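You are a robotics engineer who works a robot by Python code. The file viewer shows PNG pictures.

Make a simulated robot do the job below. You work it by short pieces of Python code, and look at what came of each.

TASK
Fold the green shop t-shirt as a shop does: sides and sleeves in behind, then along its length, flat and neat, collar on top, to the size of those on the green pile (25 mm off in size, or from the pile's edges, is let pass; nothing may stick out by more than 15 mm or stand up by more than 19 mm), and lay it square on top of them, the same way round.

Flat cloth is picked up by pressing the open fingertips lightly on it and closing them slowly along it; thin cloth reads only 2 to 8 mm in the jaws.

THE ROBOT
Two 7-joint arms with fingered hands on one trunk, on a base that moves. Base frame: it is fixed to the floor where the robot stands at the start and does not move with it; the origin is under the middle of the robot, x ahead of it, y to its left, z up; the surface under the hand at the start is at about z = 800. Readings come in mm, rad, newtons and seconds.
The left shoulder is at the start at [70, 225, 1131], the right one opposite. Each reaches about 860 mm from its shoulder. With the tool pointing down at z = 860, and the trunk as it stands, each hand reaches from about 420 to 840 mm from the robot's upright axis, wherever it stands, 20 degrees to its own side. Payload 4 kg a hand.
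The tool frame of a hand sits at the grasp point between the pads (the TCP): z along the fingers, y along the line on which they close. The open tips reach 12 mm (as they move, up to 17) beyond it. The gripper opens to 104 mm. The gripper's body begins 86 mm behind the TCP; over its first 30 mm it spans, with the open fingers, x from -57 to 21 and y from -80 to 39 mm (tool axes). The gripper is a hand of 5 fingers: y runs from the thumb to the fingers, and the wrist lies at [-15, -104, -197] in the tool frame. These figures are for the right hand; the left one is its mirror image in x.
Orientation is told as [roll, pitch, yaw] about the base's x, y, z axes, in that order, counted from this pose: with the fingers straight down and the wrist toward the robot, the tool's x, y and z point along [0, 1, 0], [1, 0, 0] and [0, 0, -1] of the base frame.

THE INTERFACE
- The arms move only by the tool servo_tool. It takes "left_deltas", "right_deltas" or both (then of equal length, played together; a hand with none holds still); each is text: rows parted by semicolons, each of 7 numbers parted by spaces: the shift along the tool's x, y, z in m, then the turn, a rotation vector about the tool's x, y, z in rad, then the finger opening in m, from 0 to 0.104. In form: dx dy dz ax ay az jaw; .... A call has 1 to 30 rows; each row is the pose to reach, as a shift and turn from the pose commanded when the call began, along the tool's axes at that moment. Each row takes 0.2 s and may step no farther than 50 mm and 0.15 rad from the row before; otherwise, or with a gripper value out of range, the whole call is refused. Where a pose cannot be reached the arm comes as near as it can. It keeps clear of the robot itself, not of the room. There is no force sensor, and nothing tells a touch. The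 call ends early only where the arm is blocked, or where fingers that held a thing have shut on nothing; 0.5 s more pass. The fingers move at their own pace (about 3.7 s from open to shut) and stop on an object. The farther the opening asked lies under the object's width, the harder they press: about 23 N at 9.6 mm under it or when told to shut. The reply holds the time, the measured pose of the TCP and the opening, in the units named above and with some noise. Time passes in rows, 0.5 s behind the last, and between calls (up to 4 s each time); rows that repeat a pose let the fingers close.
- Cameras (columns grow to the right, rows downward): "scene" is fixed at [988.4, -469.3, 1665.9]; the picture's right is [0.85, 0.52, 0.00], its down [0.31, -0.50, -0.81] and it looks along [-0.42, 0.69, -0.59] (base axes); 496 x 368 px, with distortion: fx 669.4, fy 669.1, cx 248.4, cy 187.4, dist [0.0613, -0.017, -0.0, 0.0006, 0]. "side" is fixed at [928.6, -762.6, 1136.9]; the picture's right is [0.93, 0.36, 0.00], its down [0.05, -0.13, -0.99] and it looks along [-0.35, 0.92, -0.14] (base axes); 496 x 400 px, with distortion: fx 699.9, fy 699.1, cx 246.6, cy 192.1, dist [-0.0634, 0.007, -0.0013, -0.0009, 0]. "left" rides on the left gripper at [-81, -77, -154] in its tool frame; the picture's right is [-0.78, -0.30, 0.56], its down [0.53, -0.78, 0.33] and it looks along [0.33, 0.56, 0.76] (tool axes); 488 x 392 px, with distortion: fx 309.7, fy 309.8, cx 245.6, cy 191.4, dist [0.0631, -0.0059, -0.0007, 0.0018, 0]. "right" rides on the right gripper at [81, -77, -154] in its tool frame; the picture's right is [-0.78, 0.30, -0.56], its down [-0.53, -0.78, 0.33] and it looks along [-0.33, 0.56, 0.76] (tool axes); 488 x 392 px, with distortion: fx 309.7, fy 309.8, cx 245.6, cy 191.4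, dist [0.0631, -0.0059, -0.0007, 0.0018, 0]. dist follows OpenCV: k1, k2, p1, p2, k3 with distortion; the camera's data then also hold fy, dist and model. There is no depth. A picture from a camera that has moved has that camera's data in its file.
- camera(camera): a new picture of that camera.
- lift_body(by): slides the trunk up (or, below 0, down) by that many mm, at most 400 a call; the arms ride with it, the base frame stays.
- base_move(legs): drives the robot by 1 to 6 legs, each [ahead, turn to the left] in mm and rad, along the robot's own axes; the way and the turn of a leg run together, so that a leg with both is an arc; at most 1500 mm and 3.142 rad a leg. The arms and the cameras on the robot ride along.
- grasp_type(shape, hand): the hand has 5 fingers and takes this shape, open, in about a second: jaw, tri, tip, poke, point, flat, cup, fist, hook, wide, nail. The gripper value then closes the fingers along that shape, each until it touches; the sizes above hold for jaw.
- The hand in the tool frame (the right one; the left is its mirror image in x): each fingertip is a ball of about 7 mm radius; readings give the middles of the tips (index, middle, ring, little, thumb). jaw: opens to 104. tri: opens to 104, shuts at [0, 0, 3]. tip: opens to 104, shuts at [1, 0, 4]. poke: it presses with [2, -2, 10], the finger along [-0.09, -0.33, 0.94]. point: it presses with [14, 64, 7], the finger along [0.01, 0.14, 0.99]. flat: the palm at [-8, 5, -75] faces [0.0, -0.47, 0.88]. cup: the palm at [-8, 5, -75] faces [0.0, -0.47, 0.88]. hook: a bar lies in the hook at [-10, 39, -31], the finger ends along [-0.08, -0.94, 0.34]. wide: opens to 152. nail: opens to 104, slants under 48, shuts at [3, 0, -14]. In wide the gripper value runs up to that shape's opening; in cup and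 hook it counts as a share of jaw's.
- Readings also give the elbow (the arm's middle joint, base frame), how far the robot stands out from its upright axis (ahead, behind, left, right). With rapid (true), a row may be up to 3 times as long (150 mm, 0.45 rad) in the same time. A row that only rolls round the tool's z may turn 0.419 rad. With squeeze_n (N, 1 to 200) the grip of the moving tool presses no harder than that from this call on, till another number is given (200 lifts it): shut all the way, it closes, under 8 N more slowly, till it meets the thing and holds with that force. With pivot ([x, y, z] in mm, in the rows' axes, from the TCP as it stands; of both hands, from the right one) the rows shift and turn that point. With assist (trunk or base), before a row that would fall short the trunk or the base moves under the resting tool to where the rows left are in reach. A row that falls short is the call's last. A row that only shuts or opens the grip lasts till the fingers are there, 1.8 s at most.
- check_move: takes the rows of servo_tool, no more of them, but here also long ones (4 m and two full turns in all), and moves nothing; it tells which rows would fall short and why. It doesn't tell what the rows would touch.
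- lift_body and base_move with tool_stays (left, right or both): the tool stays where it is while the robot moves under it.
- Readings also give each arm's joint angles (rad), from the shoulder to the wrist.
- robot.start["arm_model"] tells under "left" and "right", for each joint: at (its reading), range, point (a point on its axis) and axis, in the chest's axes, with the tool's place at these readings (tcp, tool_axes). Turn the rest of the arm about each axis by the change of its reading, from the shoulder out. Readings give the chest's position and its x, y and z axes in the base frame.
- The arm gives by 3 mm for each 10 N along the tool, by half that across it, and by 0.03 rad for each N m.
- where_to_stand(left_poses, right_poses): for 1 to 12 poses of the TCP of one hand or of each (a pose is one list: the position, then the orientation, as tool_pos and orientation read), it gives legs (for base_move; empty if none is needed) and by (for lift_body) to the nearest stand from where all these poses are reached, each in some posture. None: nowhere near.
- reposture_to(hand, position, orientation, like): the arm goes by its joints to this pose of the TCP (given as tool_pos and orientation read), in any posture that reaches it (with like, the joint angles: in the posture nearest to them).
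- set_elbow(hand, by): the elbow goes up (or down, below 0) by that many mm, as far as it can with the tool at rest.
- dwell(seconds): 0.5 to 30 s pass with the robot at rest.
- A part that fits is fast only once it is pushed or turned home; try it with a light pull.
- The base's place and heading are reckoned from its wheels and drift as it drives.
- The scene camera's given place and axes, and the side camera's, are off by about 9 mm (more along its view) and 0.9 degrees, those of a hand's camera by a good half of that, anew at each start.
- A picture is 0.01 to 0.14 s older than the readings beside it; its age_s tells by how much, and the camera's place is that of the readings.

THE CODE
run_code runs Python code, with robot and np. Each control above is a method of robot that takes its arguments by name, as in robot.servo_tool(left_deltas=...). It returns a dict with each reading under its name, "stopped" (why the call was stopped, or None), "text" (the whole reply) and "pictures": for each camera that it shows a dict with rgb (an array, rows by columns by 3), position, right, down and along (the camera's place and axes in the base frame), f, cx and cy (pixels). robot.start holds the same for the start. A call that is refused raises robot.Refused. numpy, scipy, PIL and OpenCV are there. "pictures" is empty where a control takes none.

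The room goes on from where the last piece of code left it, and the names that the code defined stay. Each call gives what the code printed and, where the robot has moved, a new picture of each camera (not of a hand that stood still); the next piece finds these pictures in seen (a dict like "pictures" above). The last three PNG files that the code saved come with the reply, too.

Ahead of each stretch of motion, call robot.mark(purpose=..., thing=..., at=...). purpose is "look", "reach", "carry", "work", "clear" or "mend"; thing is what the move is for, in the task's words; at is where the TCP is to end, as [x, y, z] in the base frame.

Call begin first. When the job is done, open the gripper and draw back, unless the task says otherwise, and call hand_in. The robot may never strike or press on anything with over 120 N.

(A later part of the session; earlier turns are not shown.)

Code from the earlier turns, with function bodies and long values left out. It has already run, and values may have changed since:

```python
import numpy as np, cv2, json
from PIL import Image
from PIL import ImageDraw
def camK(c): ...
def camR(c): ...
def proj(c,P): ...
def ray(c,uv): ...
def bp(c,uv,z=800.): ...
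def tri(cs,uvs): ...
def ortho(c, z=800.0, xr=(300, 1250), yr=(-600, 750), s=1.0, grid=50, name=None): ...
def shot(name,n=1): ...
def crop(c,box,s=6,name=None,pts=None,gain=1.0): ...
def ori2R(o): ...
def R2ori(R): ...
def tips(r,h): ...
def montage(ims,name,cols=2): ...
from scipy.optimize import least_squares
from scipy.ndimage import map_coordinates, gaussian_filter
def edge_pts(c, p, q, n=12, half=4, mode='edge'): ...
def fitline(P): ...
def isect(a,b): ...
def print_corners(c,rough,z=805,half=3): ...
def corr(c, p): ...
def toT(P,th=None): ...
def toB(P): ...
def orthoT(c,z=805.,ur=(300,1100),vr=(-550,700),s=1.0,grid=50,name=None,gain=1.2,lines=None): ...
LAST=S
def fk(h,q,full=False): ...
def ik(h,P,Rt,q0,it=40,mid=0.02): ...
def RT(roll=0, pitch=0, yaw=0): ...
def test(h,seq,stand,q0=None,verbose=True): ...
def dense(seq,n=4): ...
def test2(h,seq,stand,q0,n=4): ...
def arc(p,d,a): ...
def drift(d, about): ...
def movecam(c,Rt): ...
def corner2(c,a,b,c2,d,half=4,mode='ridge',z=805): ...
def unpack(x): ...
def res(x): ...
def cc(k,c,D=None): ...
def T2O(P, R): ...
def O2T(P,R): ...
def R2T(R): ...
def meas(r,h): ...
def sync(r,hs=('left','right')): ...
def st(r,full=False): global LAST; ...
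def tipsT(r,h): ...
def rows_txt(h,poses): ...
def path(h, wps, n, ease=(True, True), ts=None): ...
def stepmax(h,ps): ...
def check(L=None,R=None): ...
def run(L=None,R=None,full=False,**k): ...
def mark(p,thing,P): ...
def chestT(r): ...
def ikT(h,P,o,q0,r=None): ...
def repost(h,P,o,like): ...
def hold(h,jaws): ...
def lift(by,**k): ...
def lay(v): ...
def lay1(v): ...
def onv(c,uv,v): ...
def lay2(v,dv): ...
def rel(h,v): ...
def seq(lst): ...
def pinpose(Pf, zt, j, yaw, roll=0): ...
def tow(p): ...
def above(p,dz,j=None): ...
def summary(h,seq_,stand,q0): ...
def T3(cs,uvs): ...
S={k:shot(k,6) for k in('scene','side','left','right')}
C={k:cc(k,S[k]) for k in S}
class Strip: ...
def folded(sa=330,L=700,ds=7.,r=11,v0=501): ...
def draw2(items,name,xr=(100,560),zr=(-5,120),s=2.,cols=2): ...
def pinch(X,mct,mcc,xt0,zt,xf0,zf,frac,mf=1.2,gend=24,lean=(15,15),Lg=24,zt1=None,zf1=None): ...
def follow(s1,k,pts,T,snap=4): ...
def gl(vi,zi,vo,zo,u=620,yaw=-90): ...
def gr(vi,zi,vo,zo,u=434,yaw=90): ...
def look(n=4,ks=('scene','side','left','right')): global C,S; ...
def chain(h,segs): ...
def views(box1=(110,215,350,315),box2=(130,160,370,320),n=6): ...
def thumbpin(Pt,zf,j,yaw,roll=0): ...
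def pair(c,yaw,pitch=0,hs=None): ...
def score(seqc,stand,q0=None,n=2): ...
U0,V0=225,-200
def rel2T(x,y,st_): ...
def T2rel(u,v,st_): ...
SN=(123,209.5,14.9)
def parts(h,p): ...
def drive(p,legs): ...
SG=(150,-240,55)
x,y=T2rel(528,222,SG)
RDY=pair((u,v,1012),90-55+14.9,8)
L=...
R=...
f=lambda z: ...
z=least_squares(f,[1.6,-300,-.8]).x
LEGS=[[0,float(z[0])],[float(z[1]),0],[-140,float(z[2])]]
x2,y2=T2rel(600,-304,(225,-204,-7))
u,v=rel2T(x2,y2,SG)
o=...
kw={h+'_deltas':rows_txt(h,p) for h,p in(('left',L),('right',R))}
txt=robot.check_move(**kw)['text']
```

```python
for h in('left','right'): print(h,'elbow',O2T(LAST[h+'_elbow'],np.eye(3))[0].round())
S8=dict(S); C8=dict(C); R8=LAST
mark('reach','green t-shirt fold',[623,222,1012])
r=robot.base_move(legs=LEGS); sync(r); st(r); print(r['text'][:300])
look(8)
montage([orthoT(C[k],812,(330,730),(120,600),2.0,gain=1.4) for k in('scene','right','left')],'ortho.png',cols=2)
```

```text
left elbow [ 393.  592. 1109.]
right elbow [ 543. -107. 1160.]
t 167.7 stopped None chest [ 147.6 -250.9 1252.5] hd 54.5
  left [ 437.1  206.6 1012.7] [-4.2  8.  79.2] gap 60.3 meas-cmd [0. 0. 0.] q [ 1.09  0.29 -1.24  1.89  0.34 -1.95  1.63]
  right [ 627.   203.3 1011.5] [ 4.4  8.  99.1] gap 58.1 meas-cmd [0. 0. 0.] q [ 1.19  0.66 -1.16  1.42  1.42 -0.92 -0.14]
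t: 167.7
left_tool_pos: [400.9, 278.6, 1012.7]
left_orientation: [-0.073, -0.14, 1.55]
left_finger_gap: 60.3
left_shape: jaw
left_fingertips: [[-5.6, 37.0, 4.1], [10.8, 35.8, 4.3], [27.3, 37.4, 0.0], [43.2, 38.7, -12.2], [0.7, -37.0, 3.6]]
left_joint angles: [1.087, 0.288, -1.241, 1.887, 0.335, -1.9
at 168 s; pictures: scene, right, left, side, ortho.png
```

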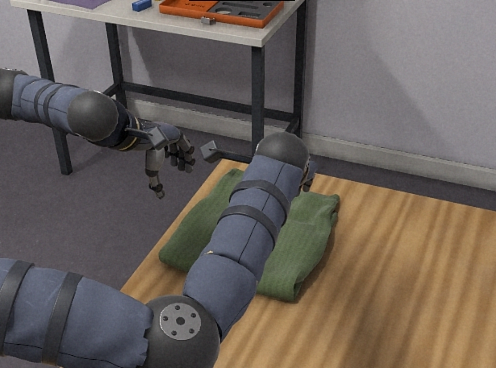

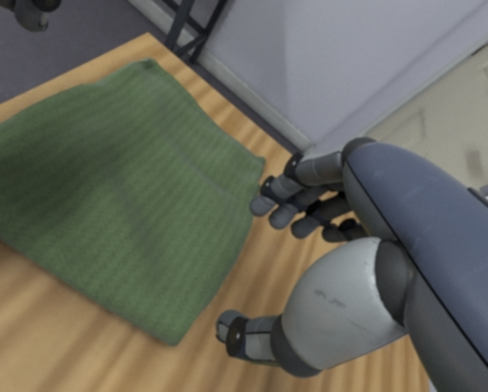

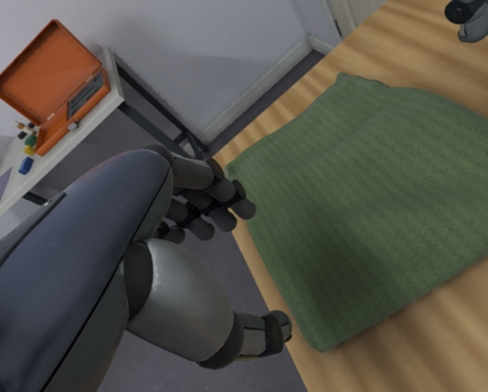

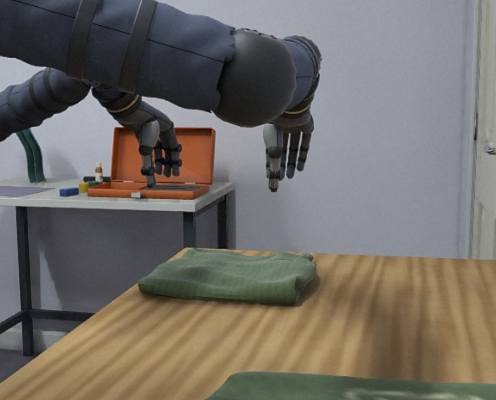

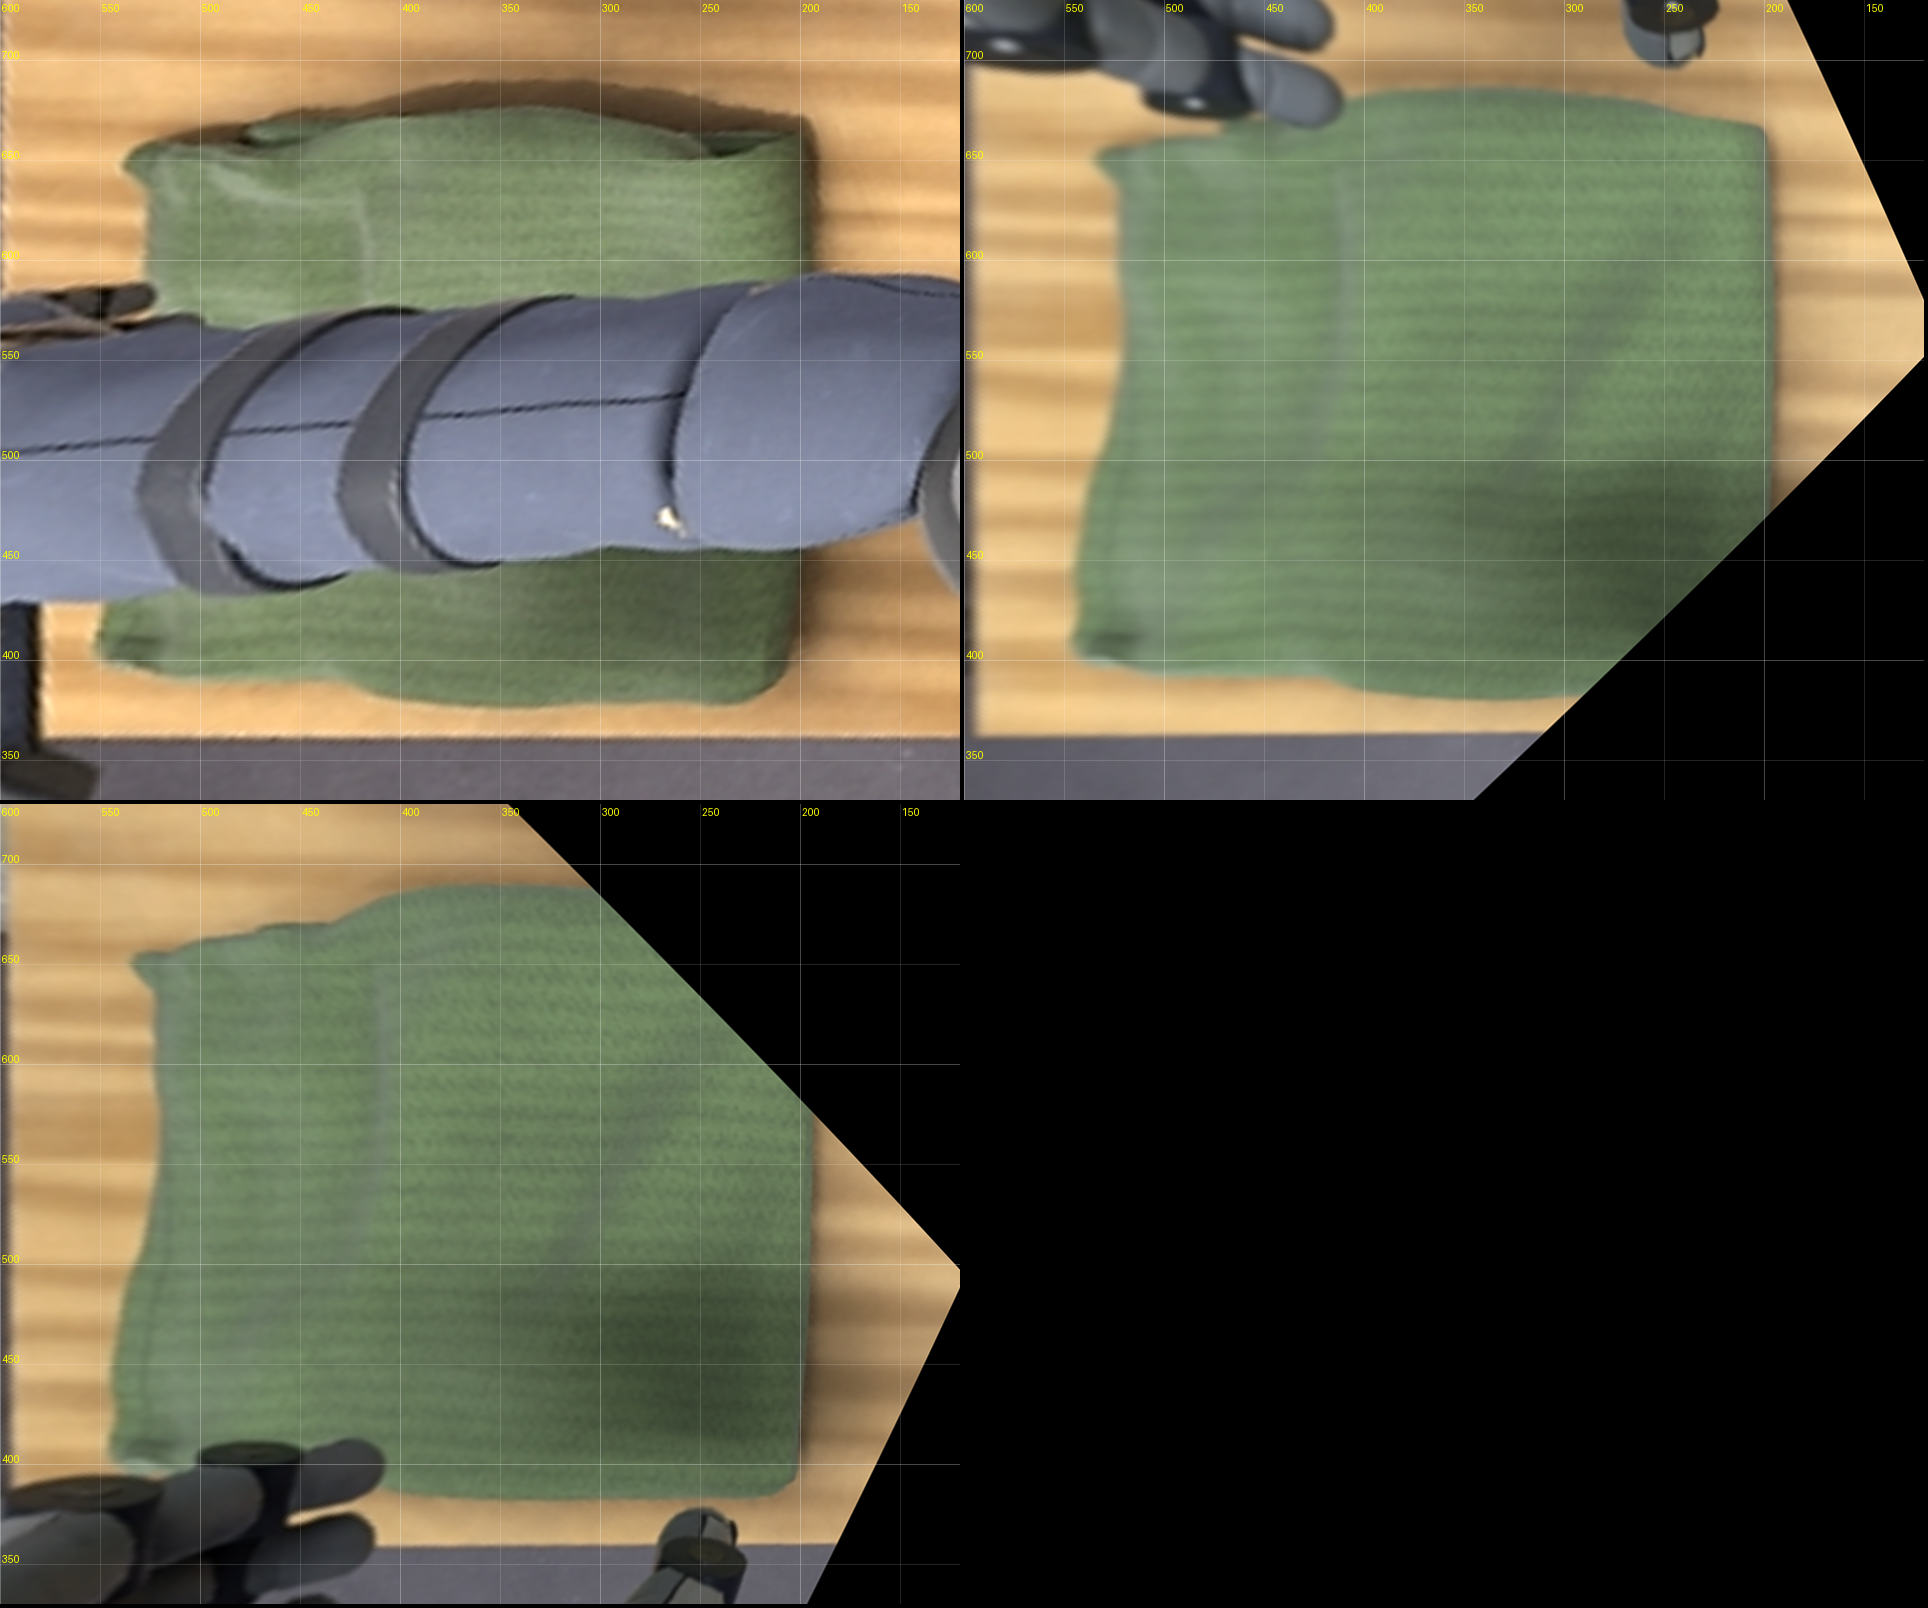

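```python
look(12)
pts=np.r_[tipsT(LAST,'left'),tipsT(LAST,'right')]
a=crop(C['side'],(120,130,330,215),7,pts=proj(C['side'],toB(pts)),gain=1.3); b=crop(C['scene'],(130,130,340,215),7,pts=proj(C['scene'],toB(pts)),gain=1.5)
montage([a,b],'z1.png',cols=1)
def hmap(ks,ur,vr,zs,s=1.,win=7):
    sc=[]
    for z in zs:
        ims=[]
        for k in ks:
            g=np.asarray(orthoT(C[k] if isinstance(k,str) else k,z,ur,vr,s,grid=0,gain=1.0)).astype(np.float32)[...,1]
            g=gaussian_filter(g,1.2*s); g=g-gaussian_filter(g,5*s); ims.append(g)
        t=0
        for i in range(len(ims)):
            for j in range(i):
                t=t+gaussian_filter(ims[i]*ims[j],win*s)/np.sqrt(gaussian_filter(ims[i]**2,win*s)*gaussian_filter(ims[j]**2,win*s)+1e-4)
        sc.append(t)
    sc=np.array(sc); return np.array(zs)[sc.argmax(0)],sc.max(0)
def showh(H,Q,ur,vr,name,lo=800,hi=850,qmin=.4,s=2):
    im=cv2.applyColorMap(np.clip((H-lo)/(hi-lo)*255,0,255).astype(np.uint8),cv2.COLORMAP_JET)[...,::-1].copy(); im[Q<qmin]=0
    I=Image.fromarray(im).resize((im.shape[1]*s,im.shape[0]*s),Image.NEAREST); d=ImageDraw.Draw(I)
    for u in range(ur[0]+10,ur[1],30):
        for v in range(vr[0]+10,vr[1],30):
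            i,j=ur[1]-u,vr[1]-v
            if Q[i,j]>qmin: d.text((j*s-8,i*s-5),'%d'%H[i,j],fill='white')
    for u in range(ur[0]+10,ur[1],30): d.text((0,(ur[1]-u)*s-5),str(u),fill='yellow')
    for v in range(vr[0]+10,vr[1],30): d.text(((vr[1]-v)*s-8,0),str(v),fill='yellow')
    if name: I.save(name)
    return I
ur,vr=(350,720),(150,580)
H,Q=hmap(['left','right'],ur,vr,np.arange(790,856,1.5)); showh(H,Q,ur,vr,'h.png')
```

```text
at 168 s; pictures: z1.png, h.png
```

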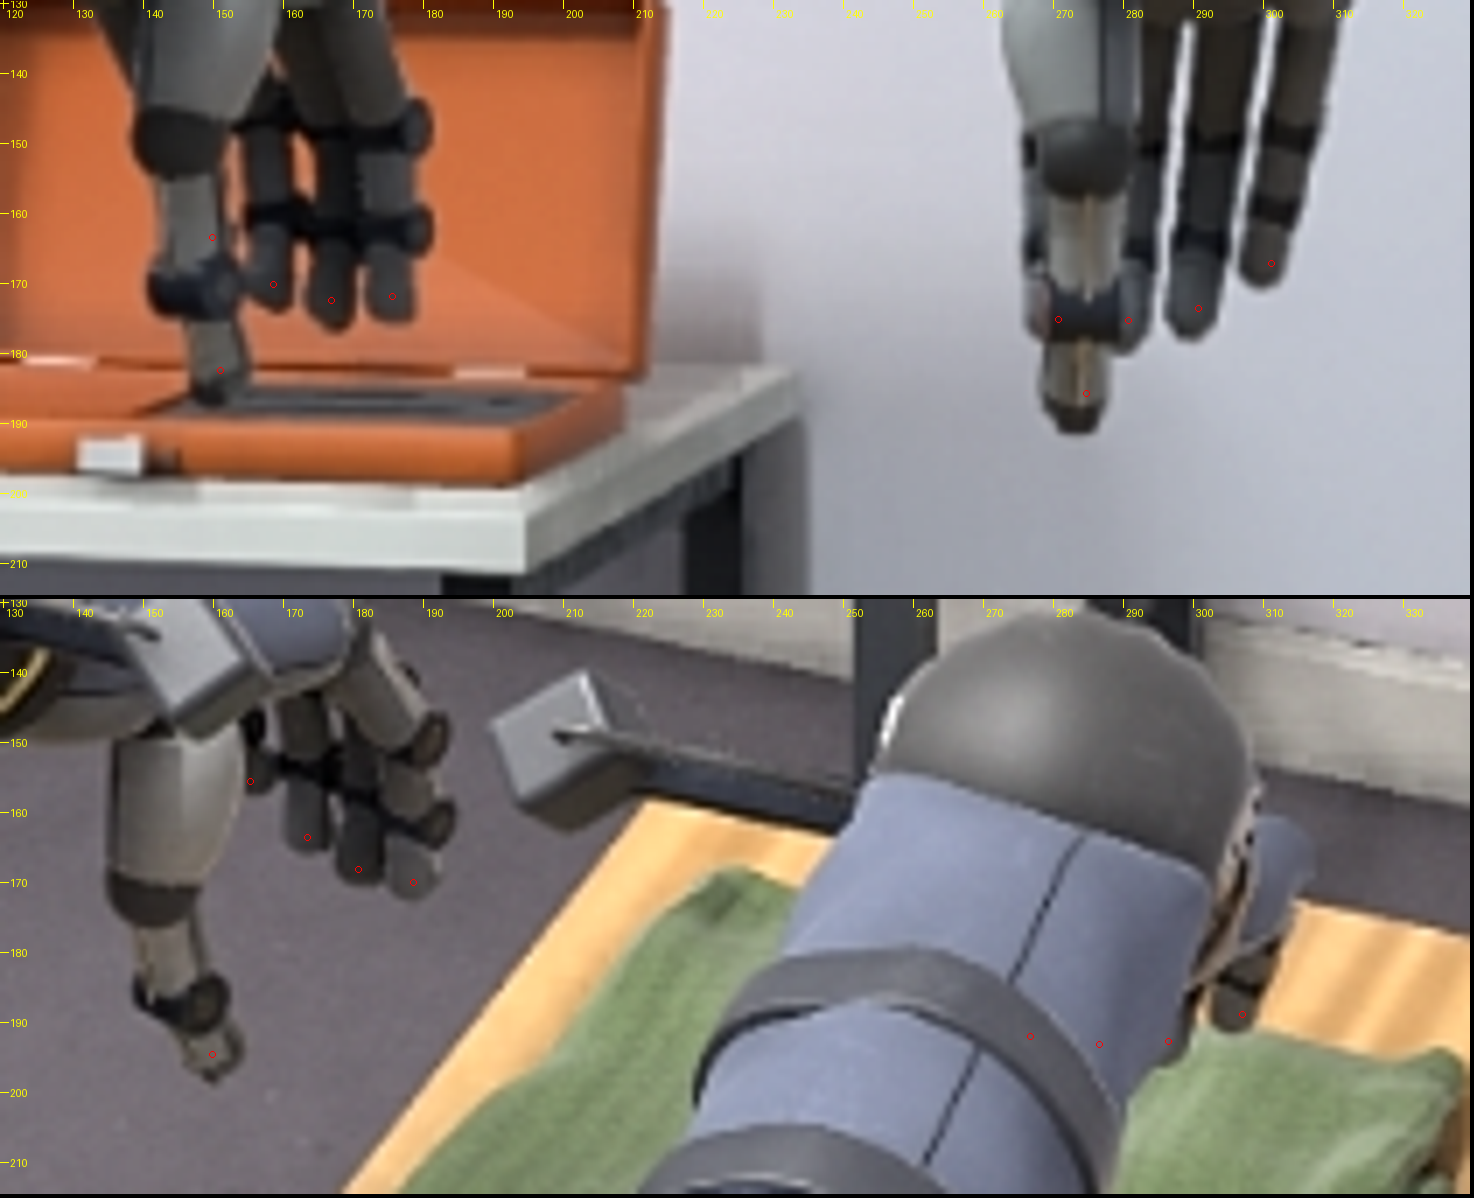

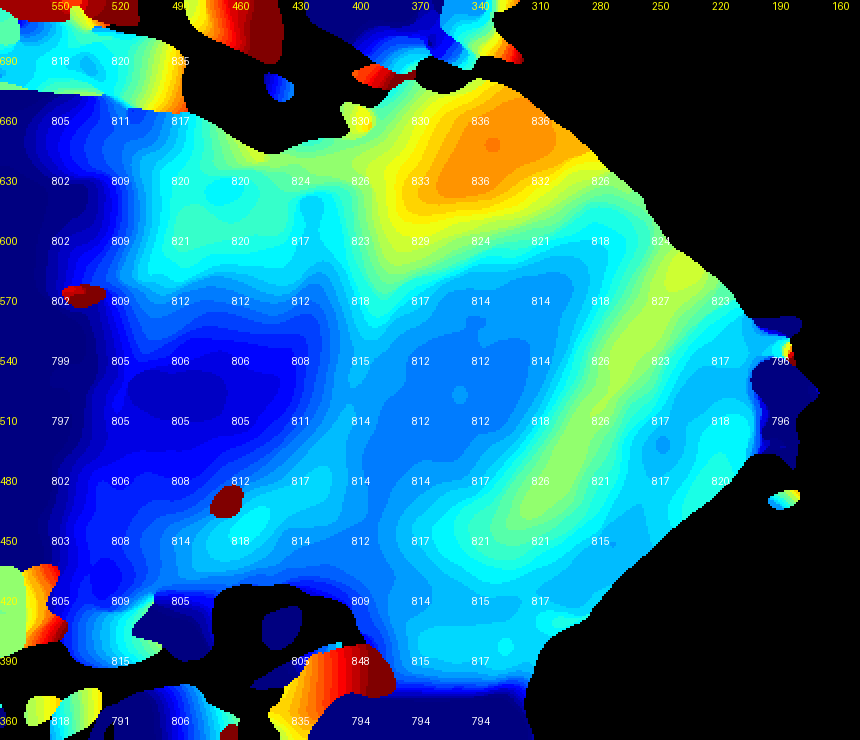

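```python
a=crop(C['side'],(130,240,330,315),7,gain=1.8); b=crop(C['scene'],(250,185,360,315),7,gain=1.7)
montage([a,b],'z1.png',cols=1)
ur,vr=(350,720),(150,450)
H1,Q1=hmap(['scene','right'],ur,vr,np.arange(790,856,1.5),win=9); H2,Q2=hmap(['scene','left'],ur,vr,np.arange(790,856,1.5),win=9)
montage([showh(H1,Q1,ur,vr,None,qmin=.25),showh(H2,Q2,ur,vr,None,qmin=.25)],'h.png',cols=2)
montage([crop(C['right'],(0,130,290,360),3,gain=1.7),crop(C['left'],(230,130,488,360),3,gain=1.9)],'z2.png',cols=2)
```

```text
at 168 s; pictures: z1.png, h.png, z2.png
```

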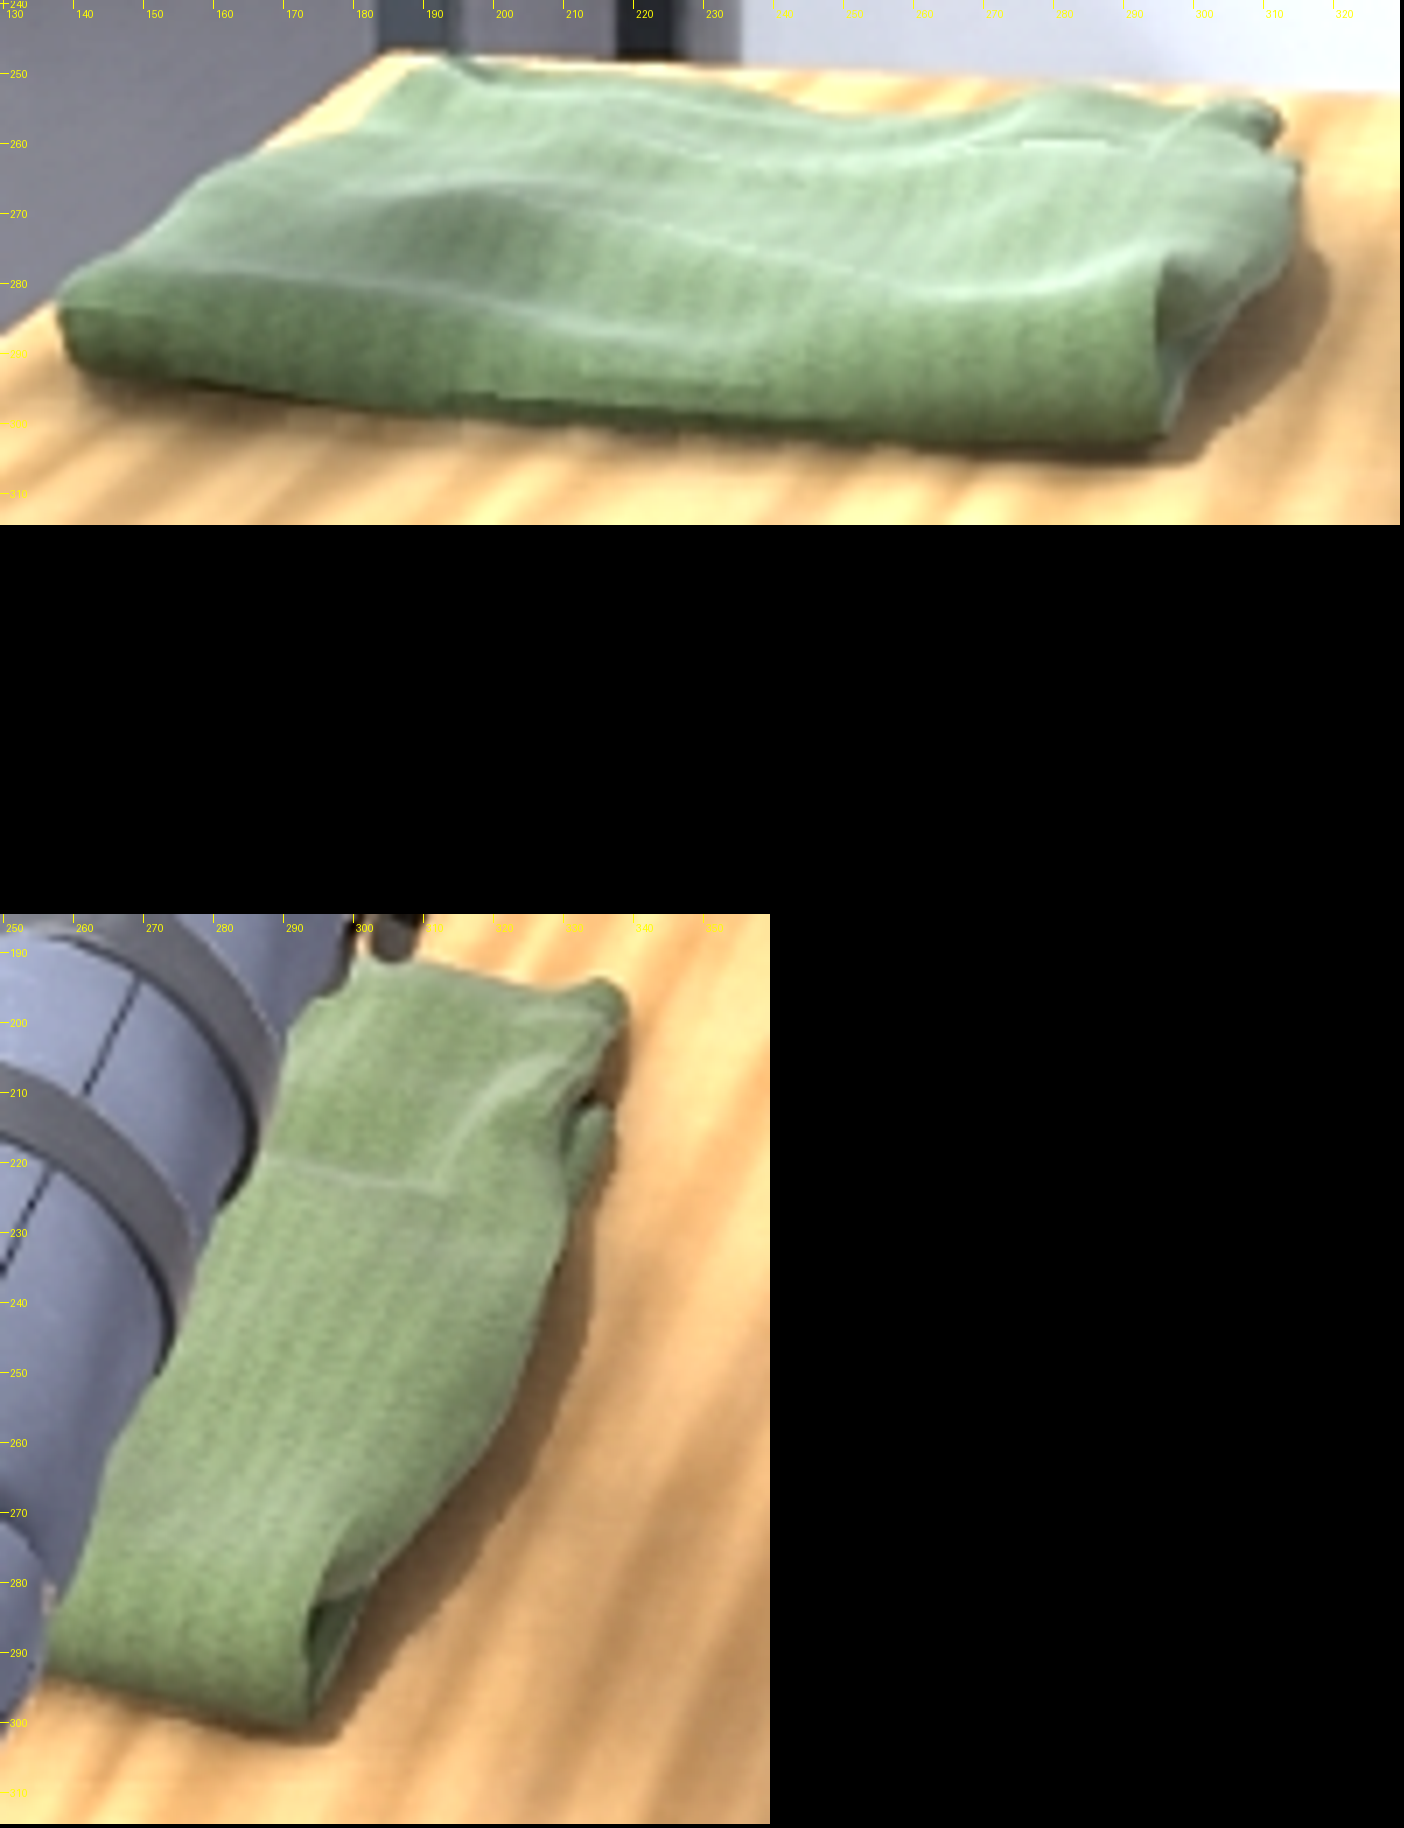

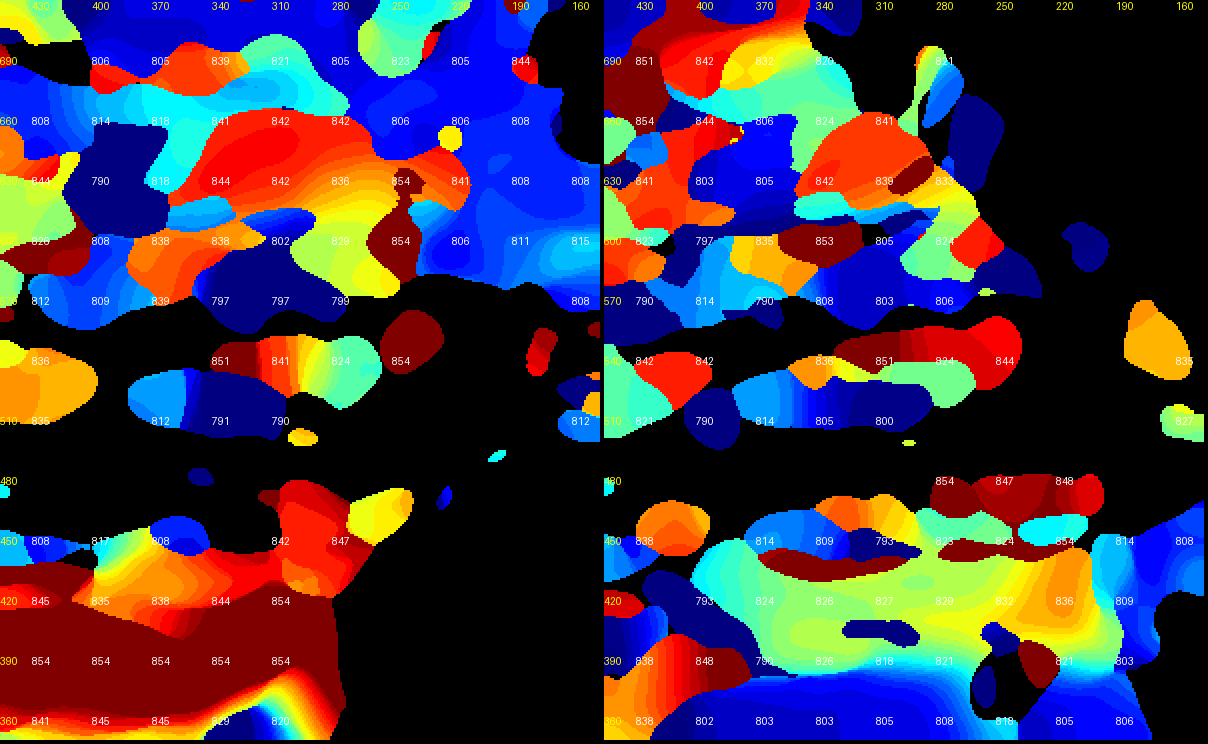

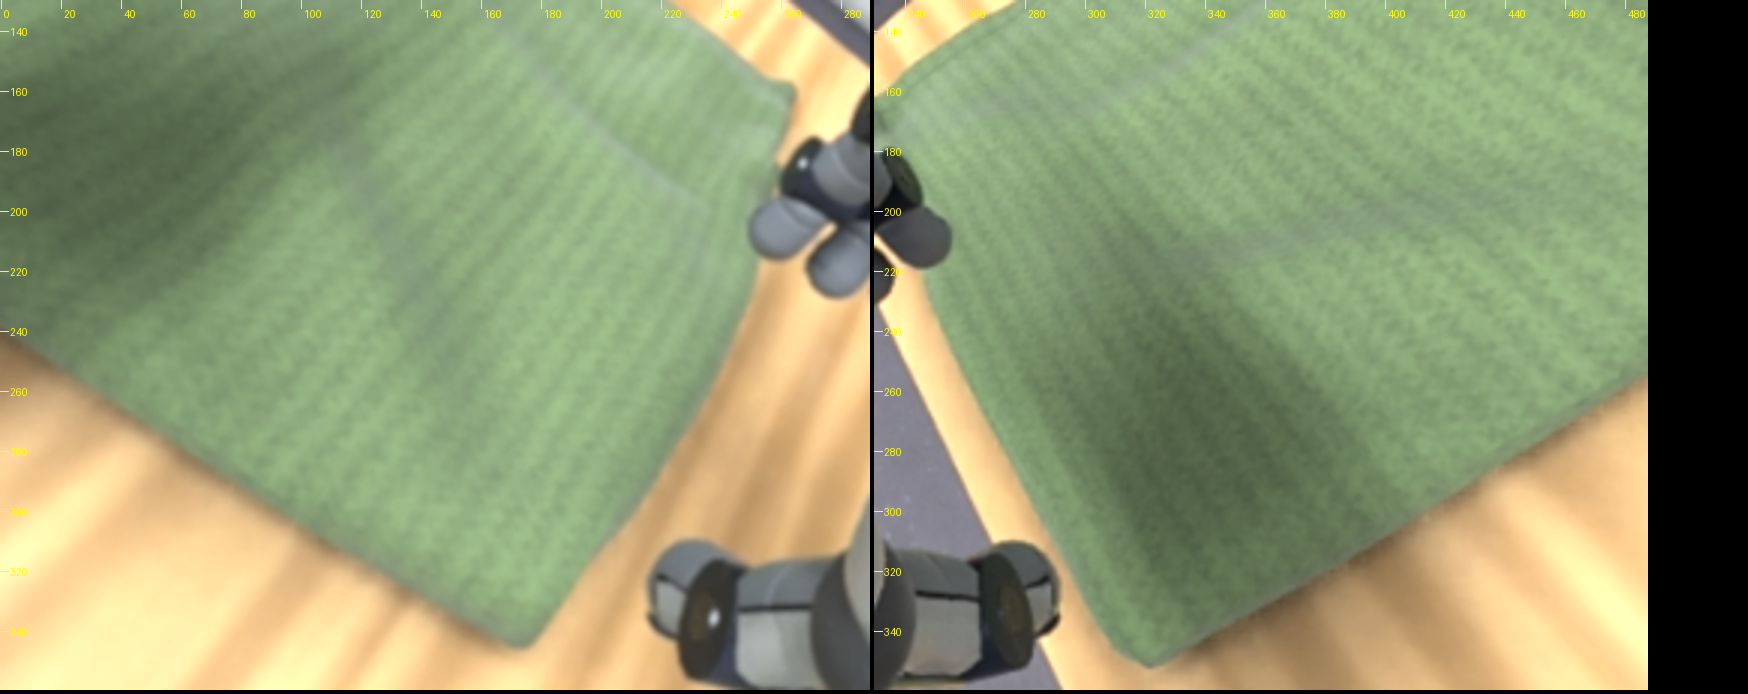

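```python
mark('reach','green t-shirt fold',[617,220,820])
r=lift(-110); sync(r)
def grip(ut,vt,trav,yaw,roll,n=8):
    out=[]
    for a in np.linspace(0,1,n+1):
        zt=809+5*np.clip((a-.5)*2,0,1); zf=819.5+.5*a; D=22+trav*(1-a)
        j=np.hypot(D,zf-zt)-15
        out.append(thumbpin((ut,vt+1.5*a,zt),zf,j,yaw,roll))
    return out
GL=grip(427,190,45,80,-4,9); GR=grip(622,188,42,100,4,9)
for p in (GL[0],GL[-1],GR[0],GR[-1]): print(p[0].round(1),R2T(p[1]).round(1),round(p[2],1))
AL=path('left',[above(GL[0],38),above(GL[0],0)],8); AR=path('right',[above(GR[0],38),above(GR[0],0)],8)
check(AL+GL[1:],AR+GR[1:])
for h in('left','right'): print(h,'elbow',O2T(LAST[h+'_elbow'],np.eye(3))[0].round())
look(8)
ur,vr=(350,720),(150,450)
H,Q=hmap(['left','right'],ur,vr,np.arange(790,856,1.5))
montage([showh(H,Q,ur,vr,None)]+[orthoT(C[k],815,ur,vr,2.0,gain=1.4) for k in('right','left')],'h.png',cols=3)
```

```text
t 169.6 stopped None chest [ 146.9 -250.7 1143. ] hd 54.4
  left [436.9 206.9 902.9] [-4.3  8.  79.2] gap 60.3 meas-cmd [-0.2  0.3  0.2] q [ 1.09  0.29 -1.24  1.88  0.33 -1.95  1.63]
  right [626.7 203.4 902. ] [ 4.3  8.  99.1] gap 58.1 meas-cmd [-0.3  0.1  0.5] q [ 1.19  0.66 -1.16  1.42  1.43 -0.92 -0.14]
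[432.5 222.9 817.7] [-4.  10.3 80. ] 52.8
[428.5 201.7 820.1] [-4.  20.5 80. ] 7.8
[616.8 219.4 817.7] [  4.   10.7 100. ] 49.9
[620.5 199.7 820.1] [  4.   20.5 100. ] 7.8
left 17 rows, max step 17.5 mm 0.031 rad
right 17 rows, max step 17.4 mm 0.028 rad
every row is in reach
left fingertips at the last pose, as now bent (base frame): [[400.0, 307.0, 829.0], [383.0, 308.0, 828.0], [366.0, 308.0, 831.0], [350.0, 306.0, 842.0], [393.0, 239.0, 804.0]]
right fingertips at the last pose, as now bent (base frame): [[565.0, 333.0, 829.0], [581.0, 339.0, 828.0], [596.0, 345.0, 831.0], [613.0, 349.0, 842.0], [594.0, 271.0, 804.0]]
left elbow [114. 216. 999.]
right elbow [ 673. -229. 1050.]
at 170 s; pictures: scene, right, left, side, h.png
```

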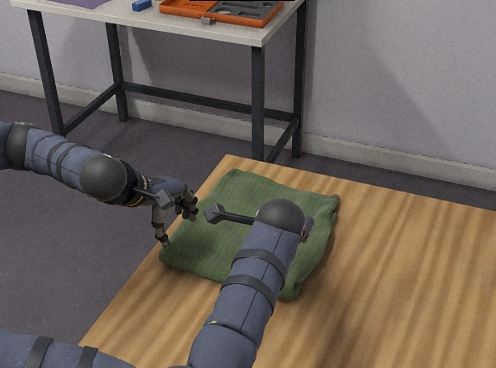

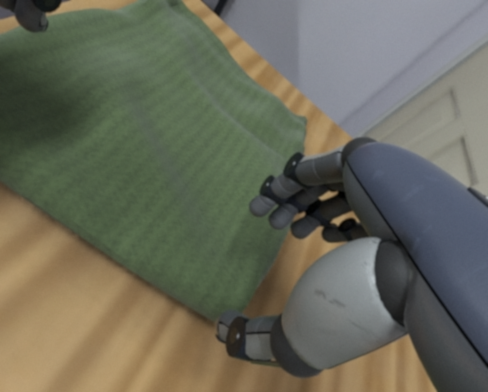

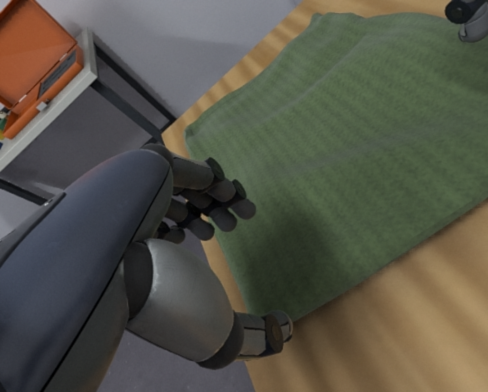

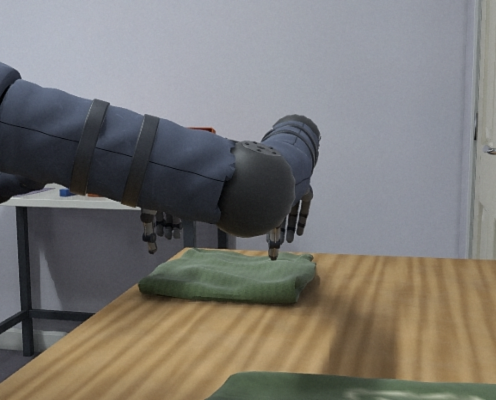

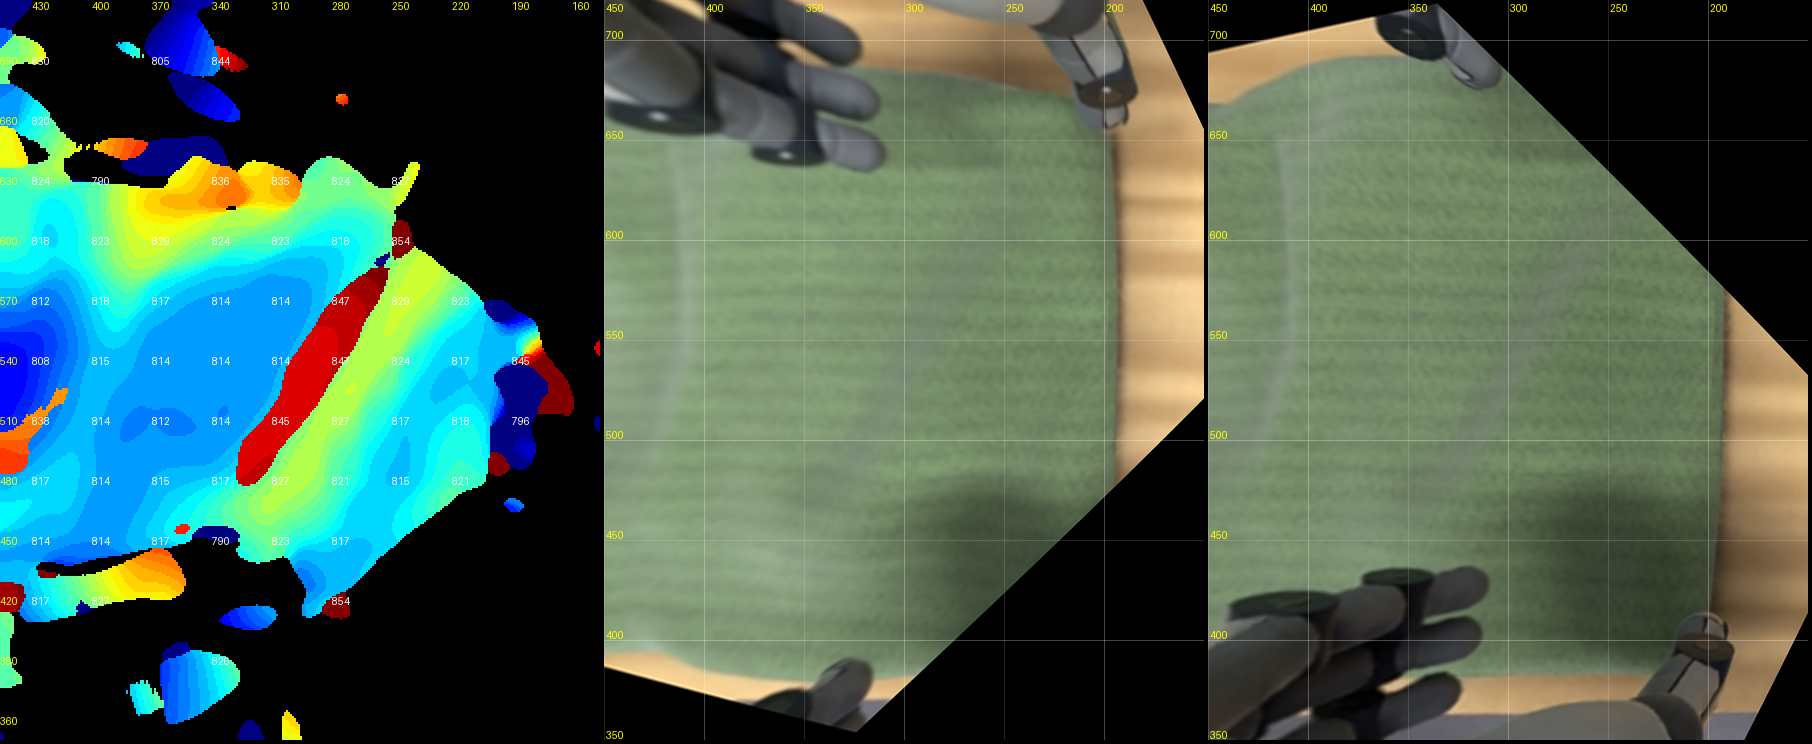

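```python
def grip(ut,vt,trav,yaw,roll,zf0,n=9):
    out=[]
    for a in np.linspace(0,1,n+1):
        zt=809+6*np.clip((a-.4)/.6,0,1); zf=zf0+.7*a; D=23+trav*(1-a)
        j=np.hypot(D,zf-zt)-15
        out.append(thumbpin((ut,vt+2.5*a,zt),zf,j,yaw,roll))
    return out
GL=grip(427,188,46,80,-4,818); GR=grip(622,186,43,100,4,818.8)
AL=path('left',[above(GL[0],38),above(GL[0],0)],8); AR=path('right',[above(GR[0],38),above(GR[0],0)],8)
r=run(AL,AR)
for h in('left','right'): print(tipsT(r,h).round(1),'elbow',O2T(LAST[h+'_elbow'],np.eye(3))[0].round())
look(8); S9=dict(S); C9=dict(C)
montage([crop(C['right'],(60,0,400,392),2,gain=1.6),crop(C['left'],(100,0,440,392),2,gain=1.8)],'z2.png',cols=2)
a=crop(C['side'],(110,215,350,315),6,gain=1.6); b=crop(C['scene'],(130,160,370,320),6,gain=1.6)
montage([a,b],'z1.png',cols=1)
```

```text
t 171.6 stopped None chest [ 146.9 -250.7 1142.6] hd 54.4
  left [432.4 222.1 817.6] [-3.7  8.8 80.1] gap 54.8 meas-cmd [-0.3  0.1  0.7] q [ 0.97  0.32 -1.34  1.78  0.21 -1.78  1.68]
  right [616.  218.7 817.8] [  4.3   9.9 100.1] gap 52.2 meas-cmd [-0.5  0.3  0.5] q [ 1.05  0.58 -1.16  1.3   1.4  -0.76 -0.27]
[[444.5 255.8 819.4]
 [428.5 258.7 818.3]
 [412.6 260.3 821.3]
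 [395.2 264.7 832.4]
 [427.7 188.8 808.8]] elbow [ 93. 204. 966.]
[[604.1 250.4 819.8]
 [620.2 253.7 819.5]
 [636.  256.7 821.9]
 [652.8 259.4 831.7]
 [621.2 187.1 809. ]] elbow [ 652. -220. 1008.]
at 172 s; pictures: scene, right, left, side, z2.png, z1.png
```

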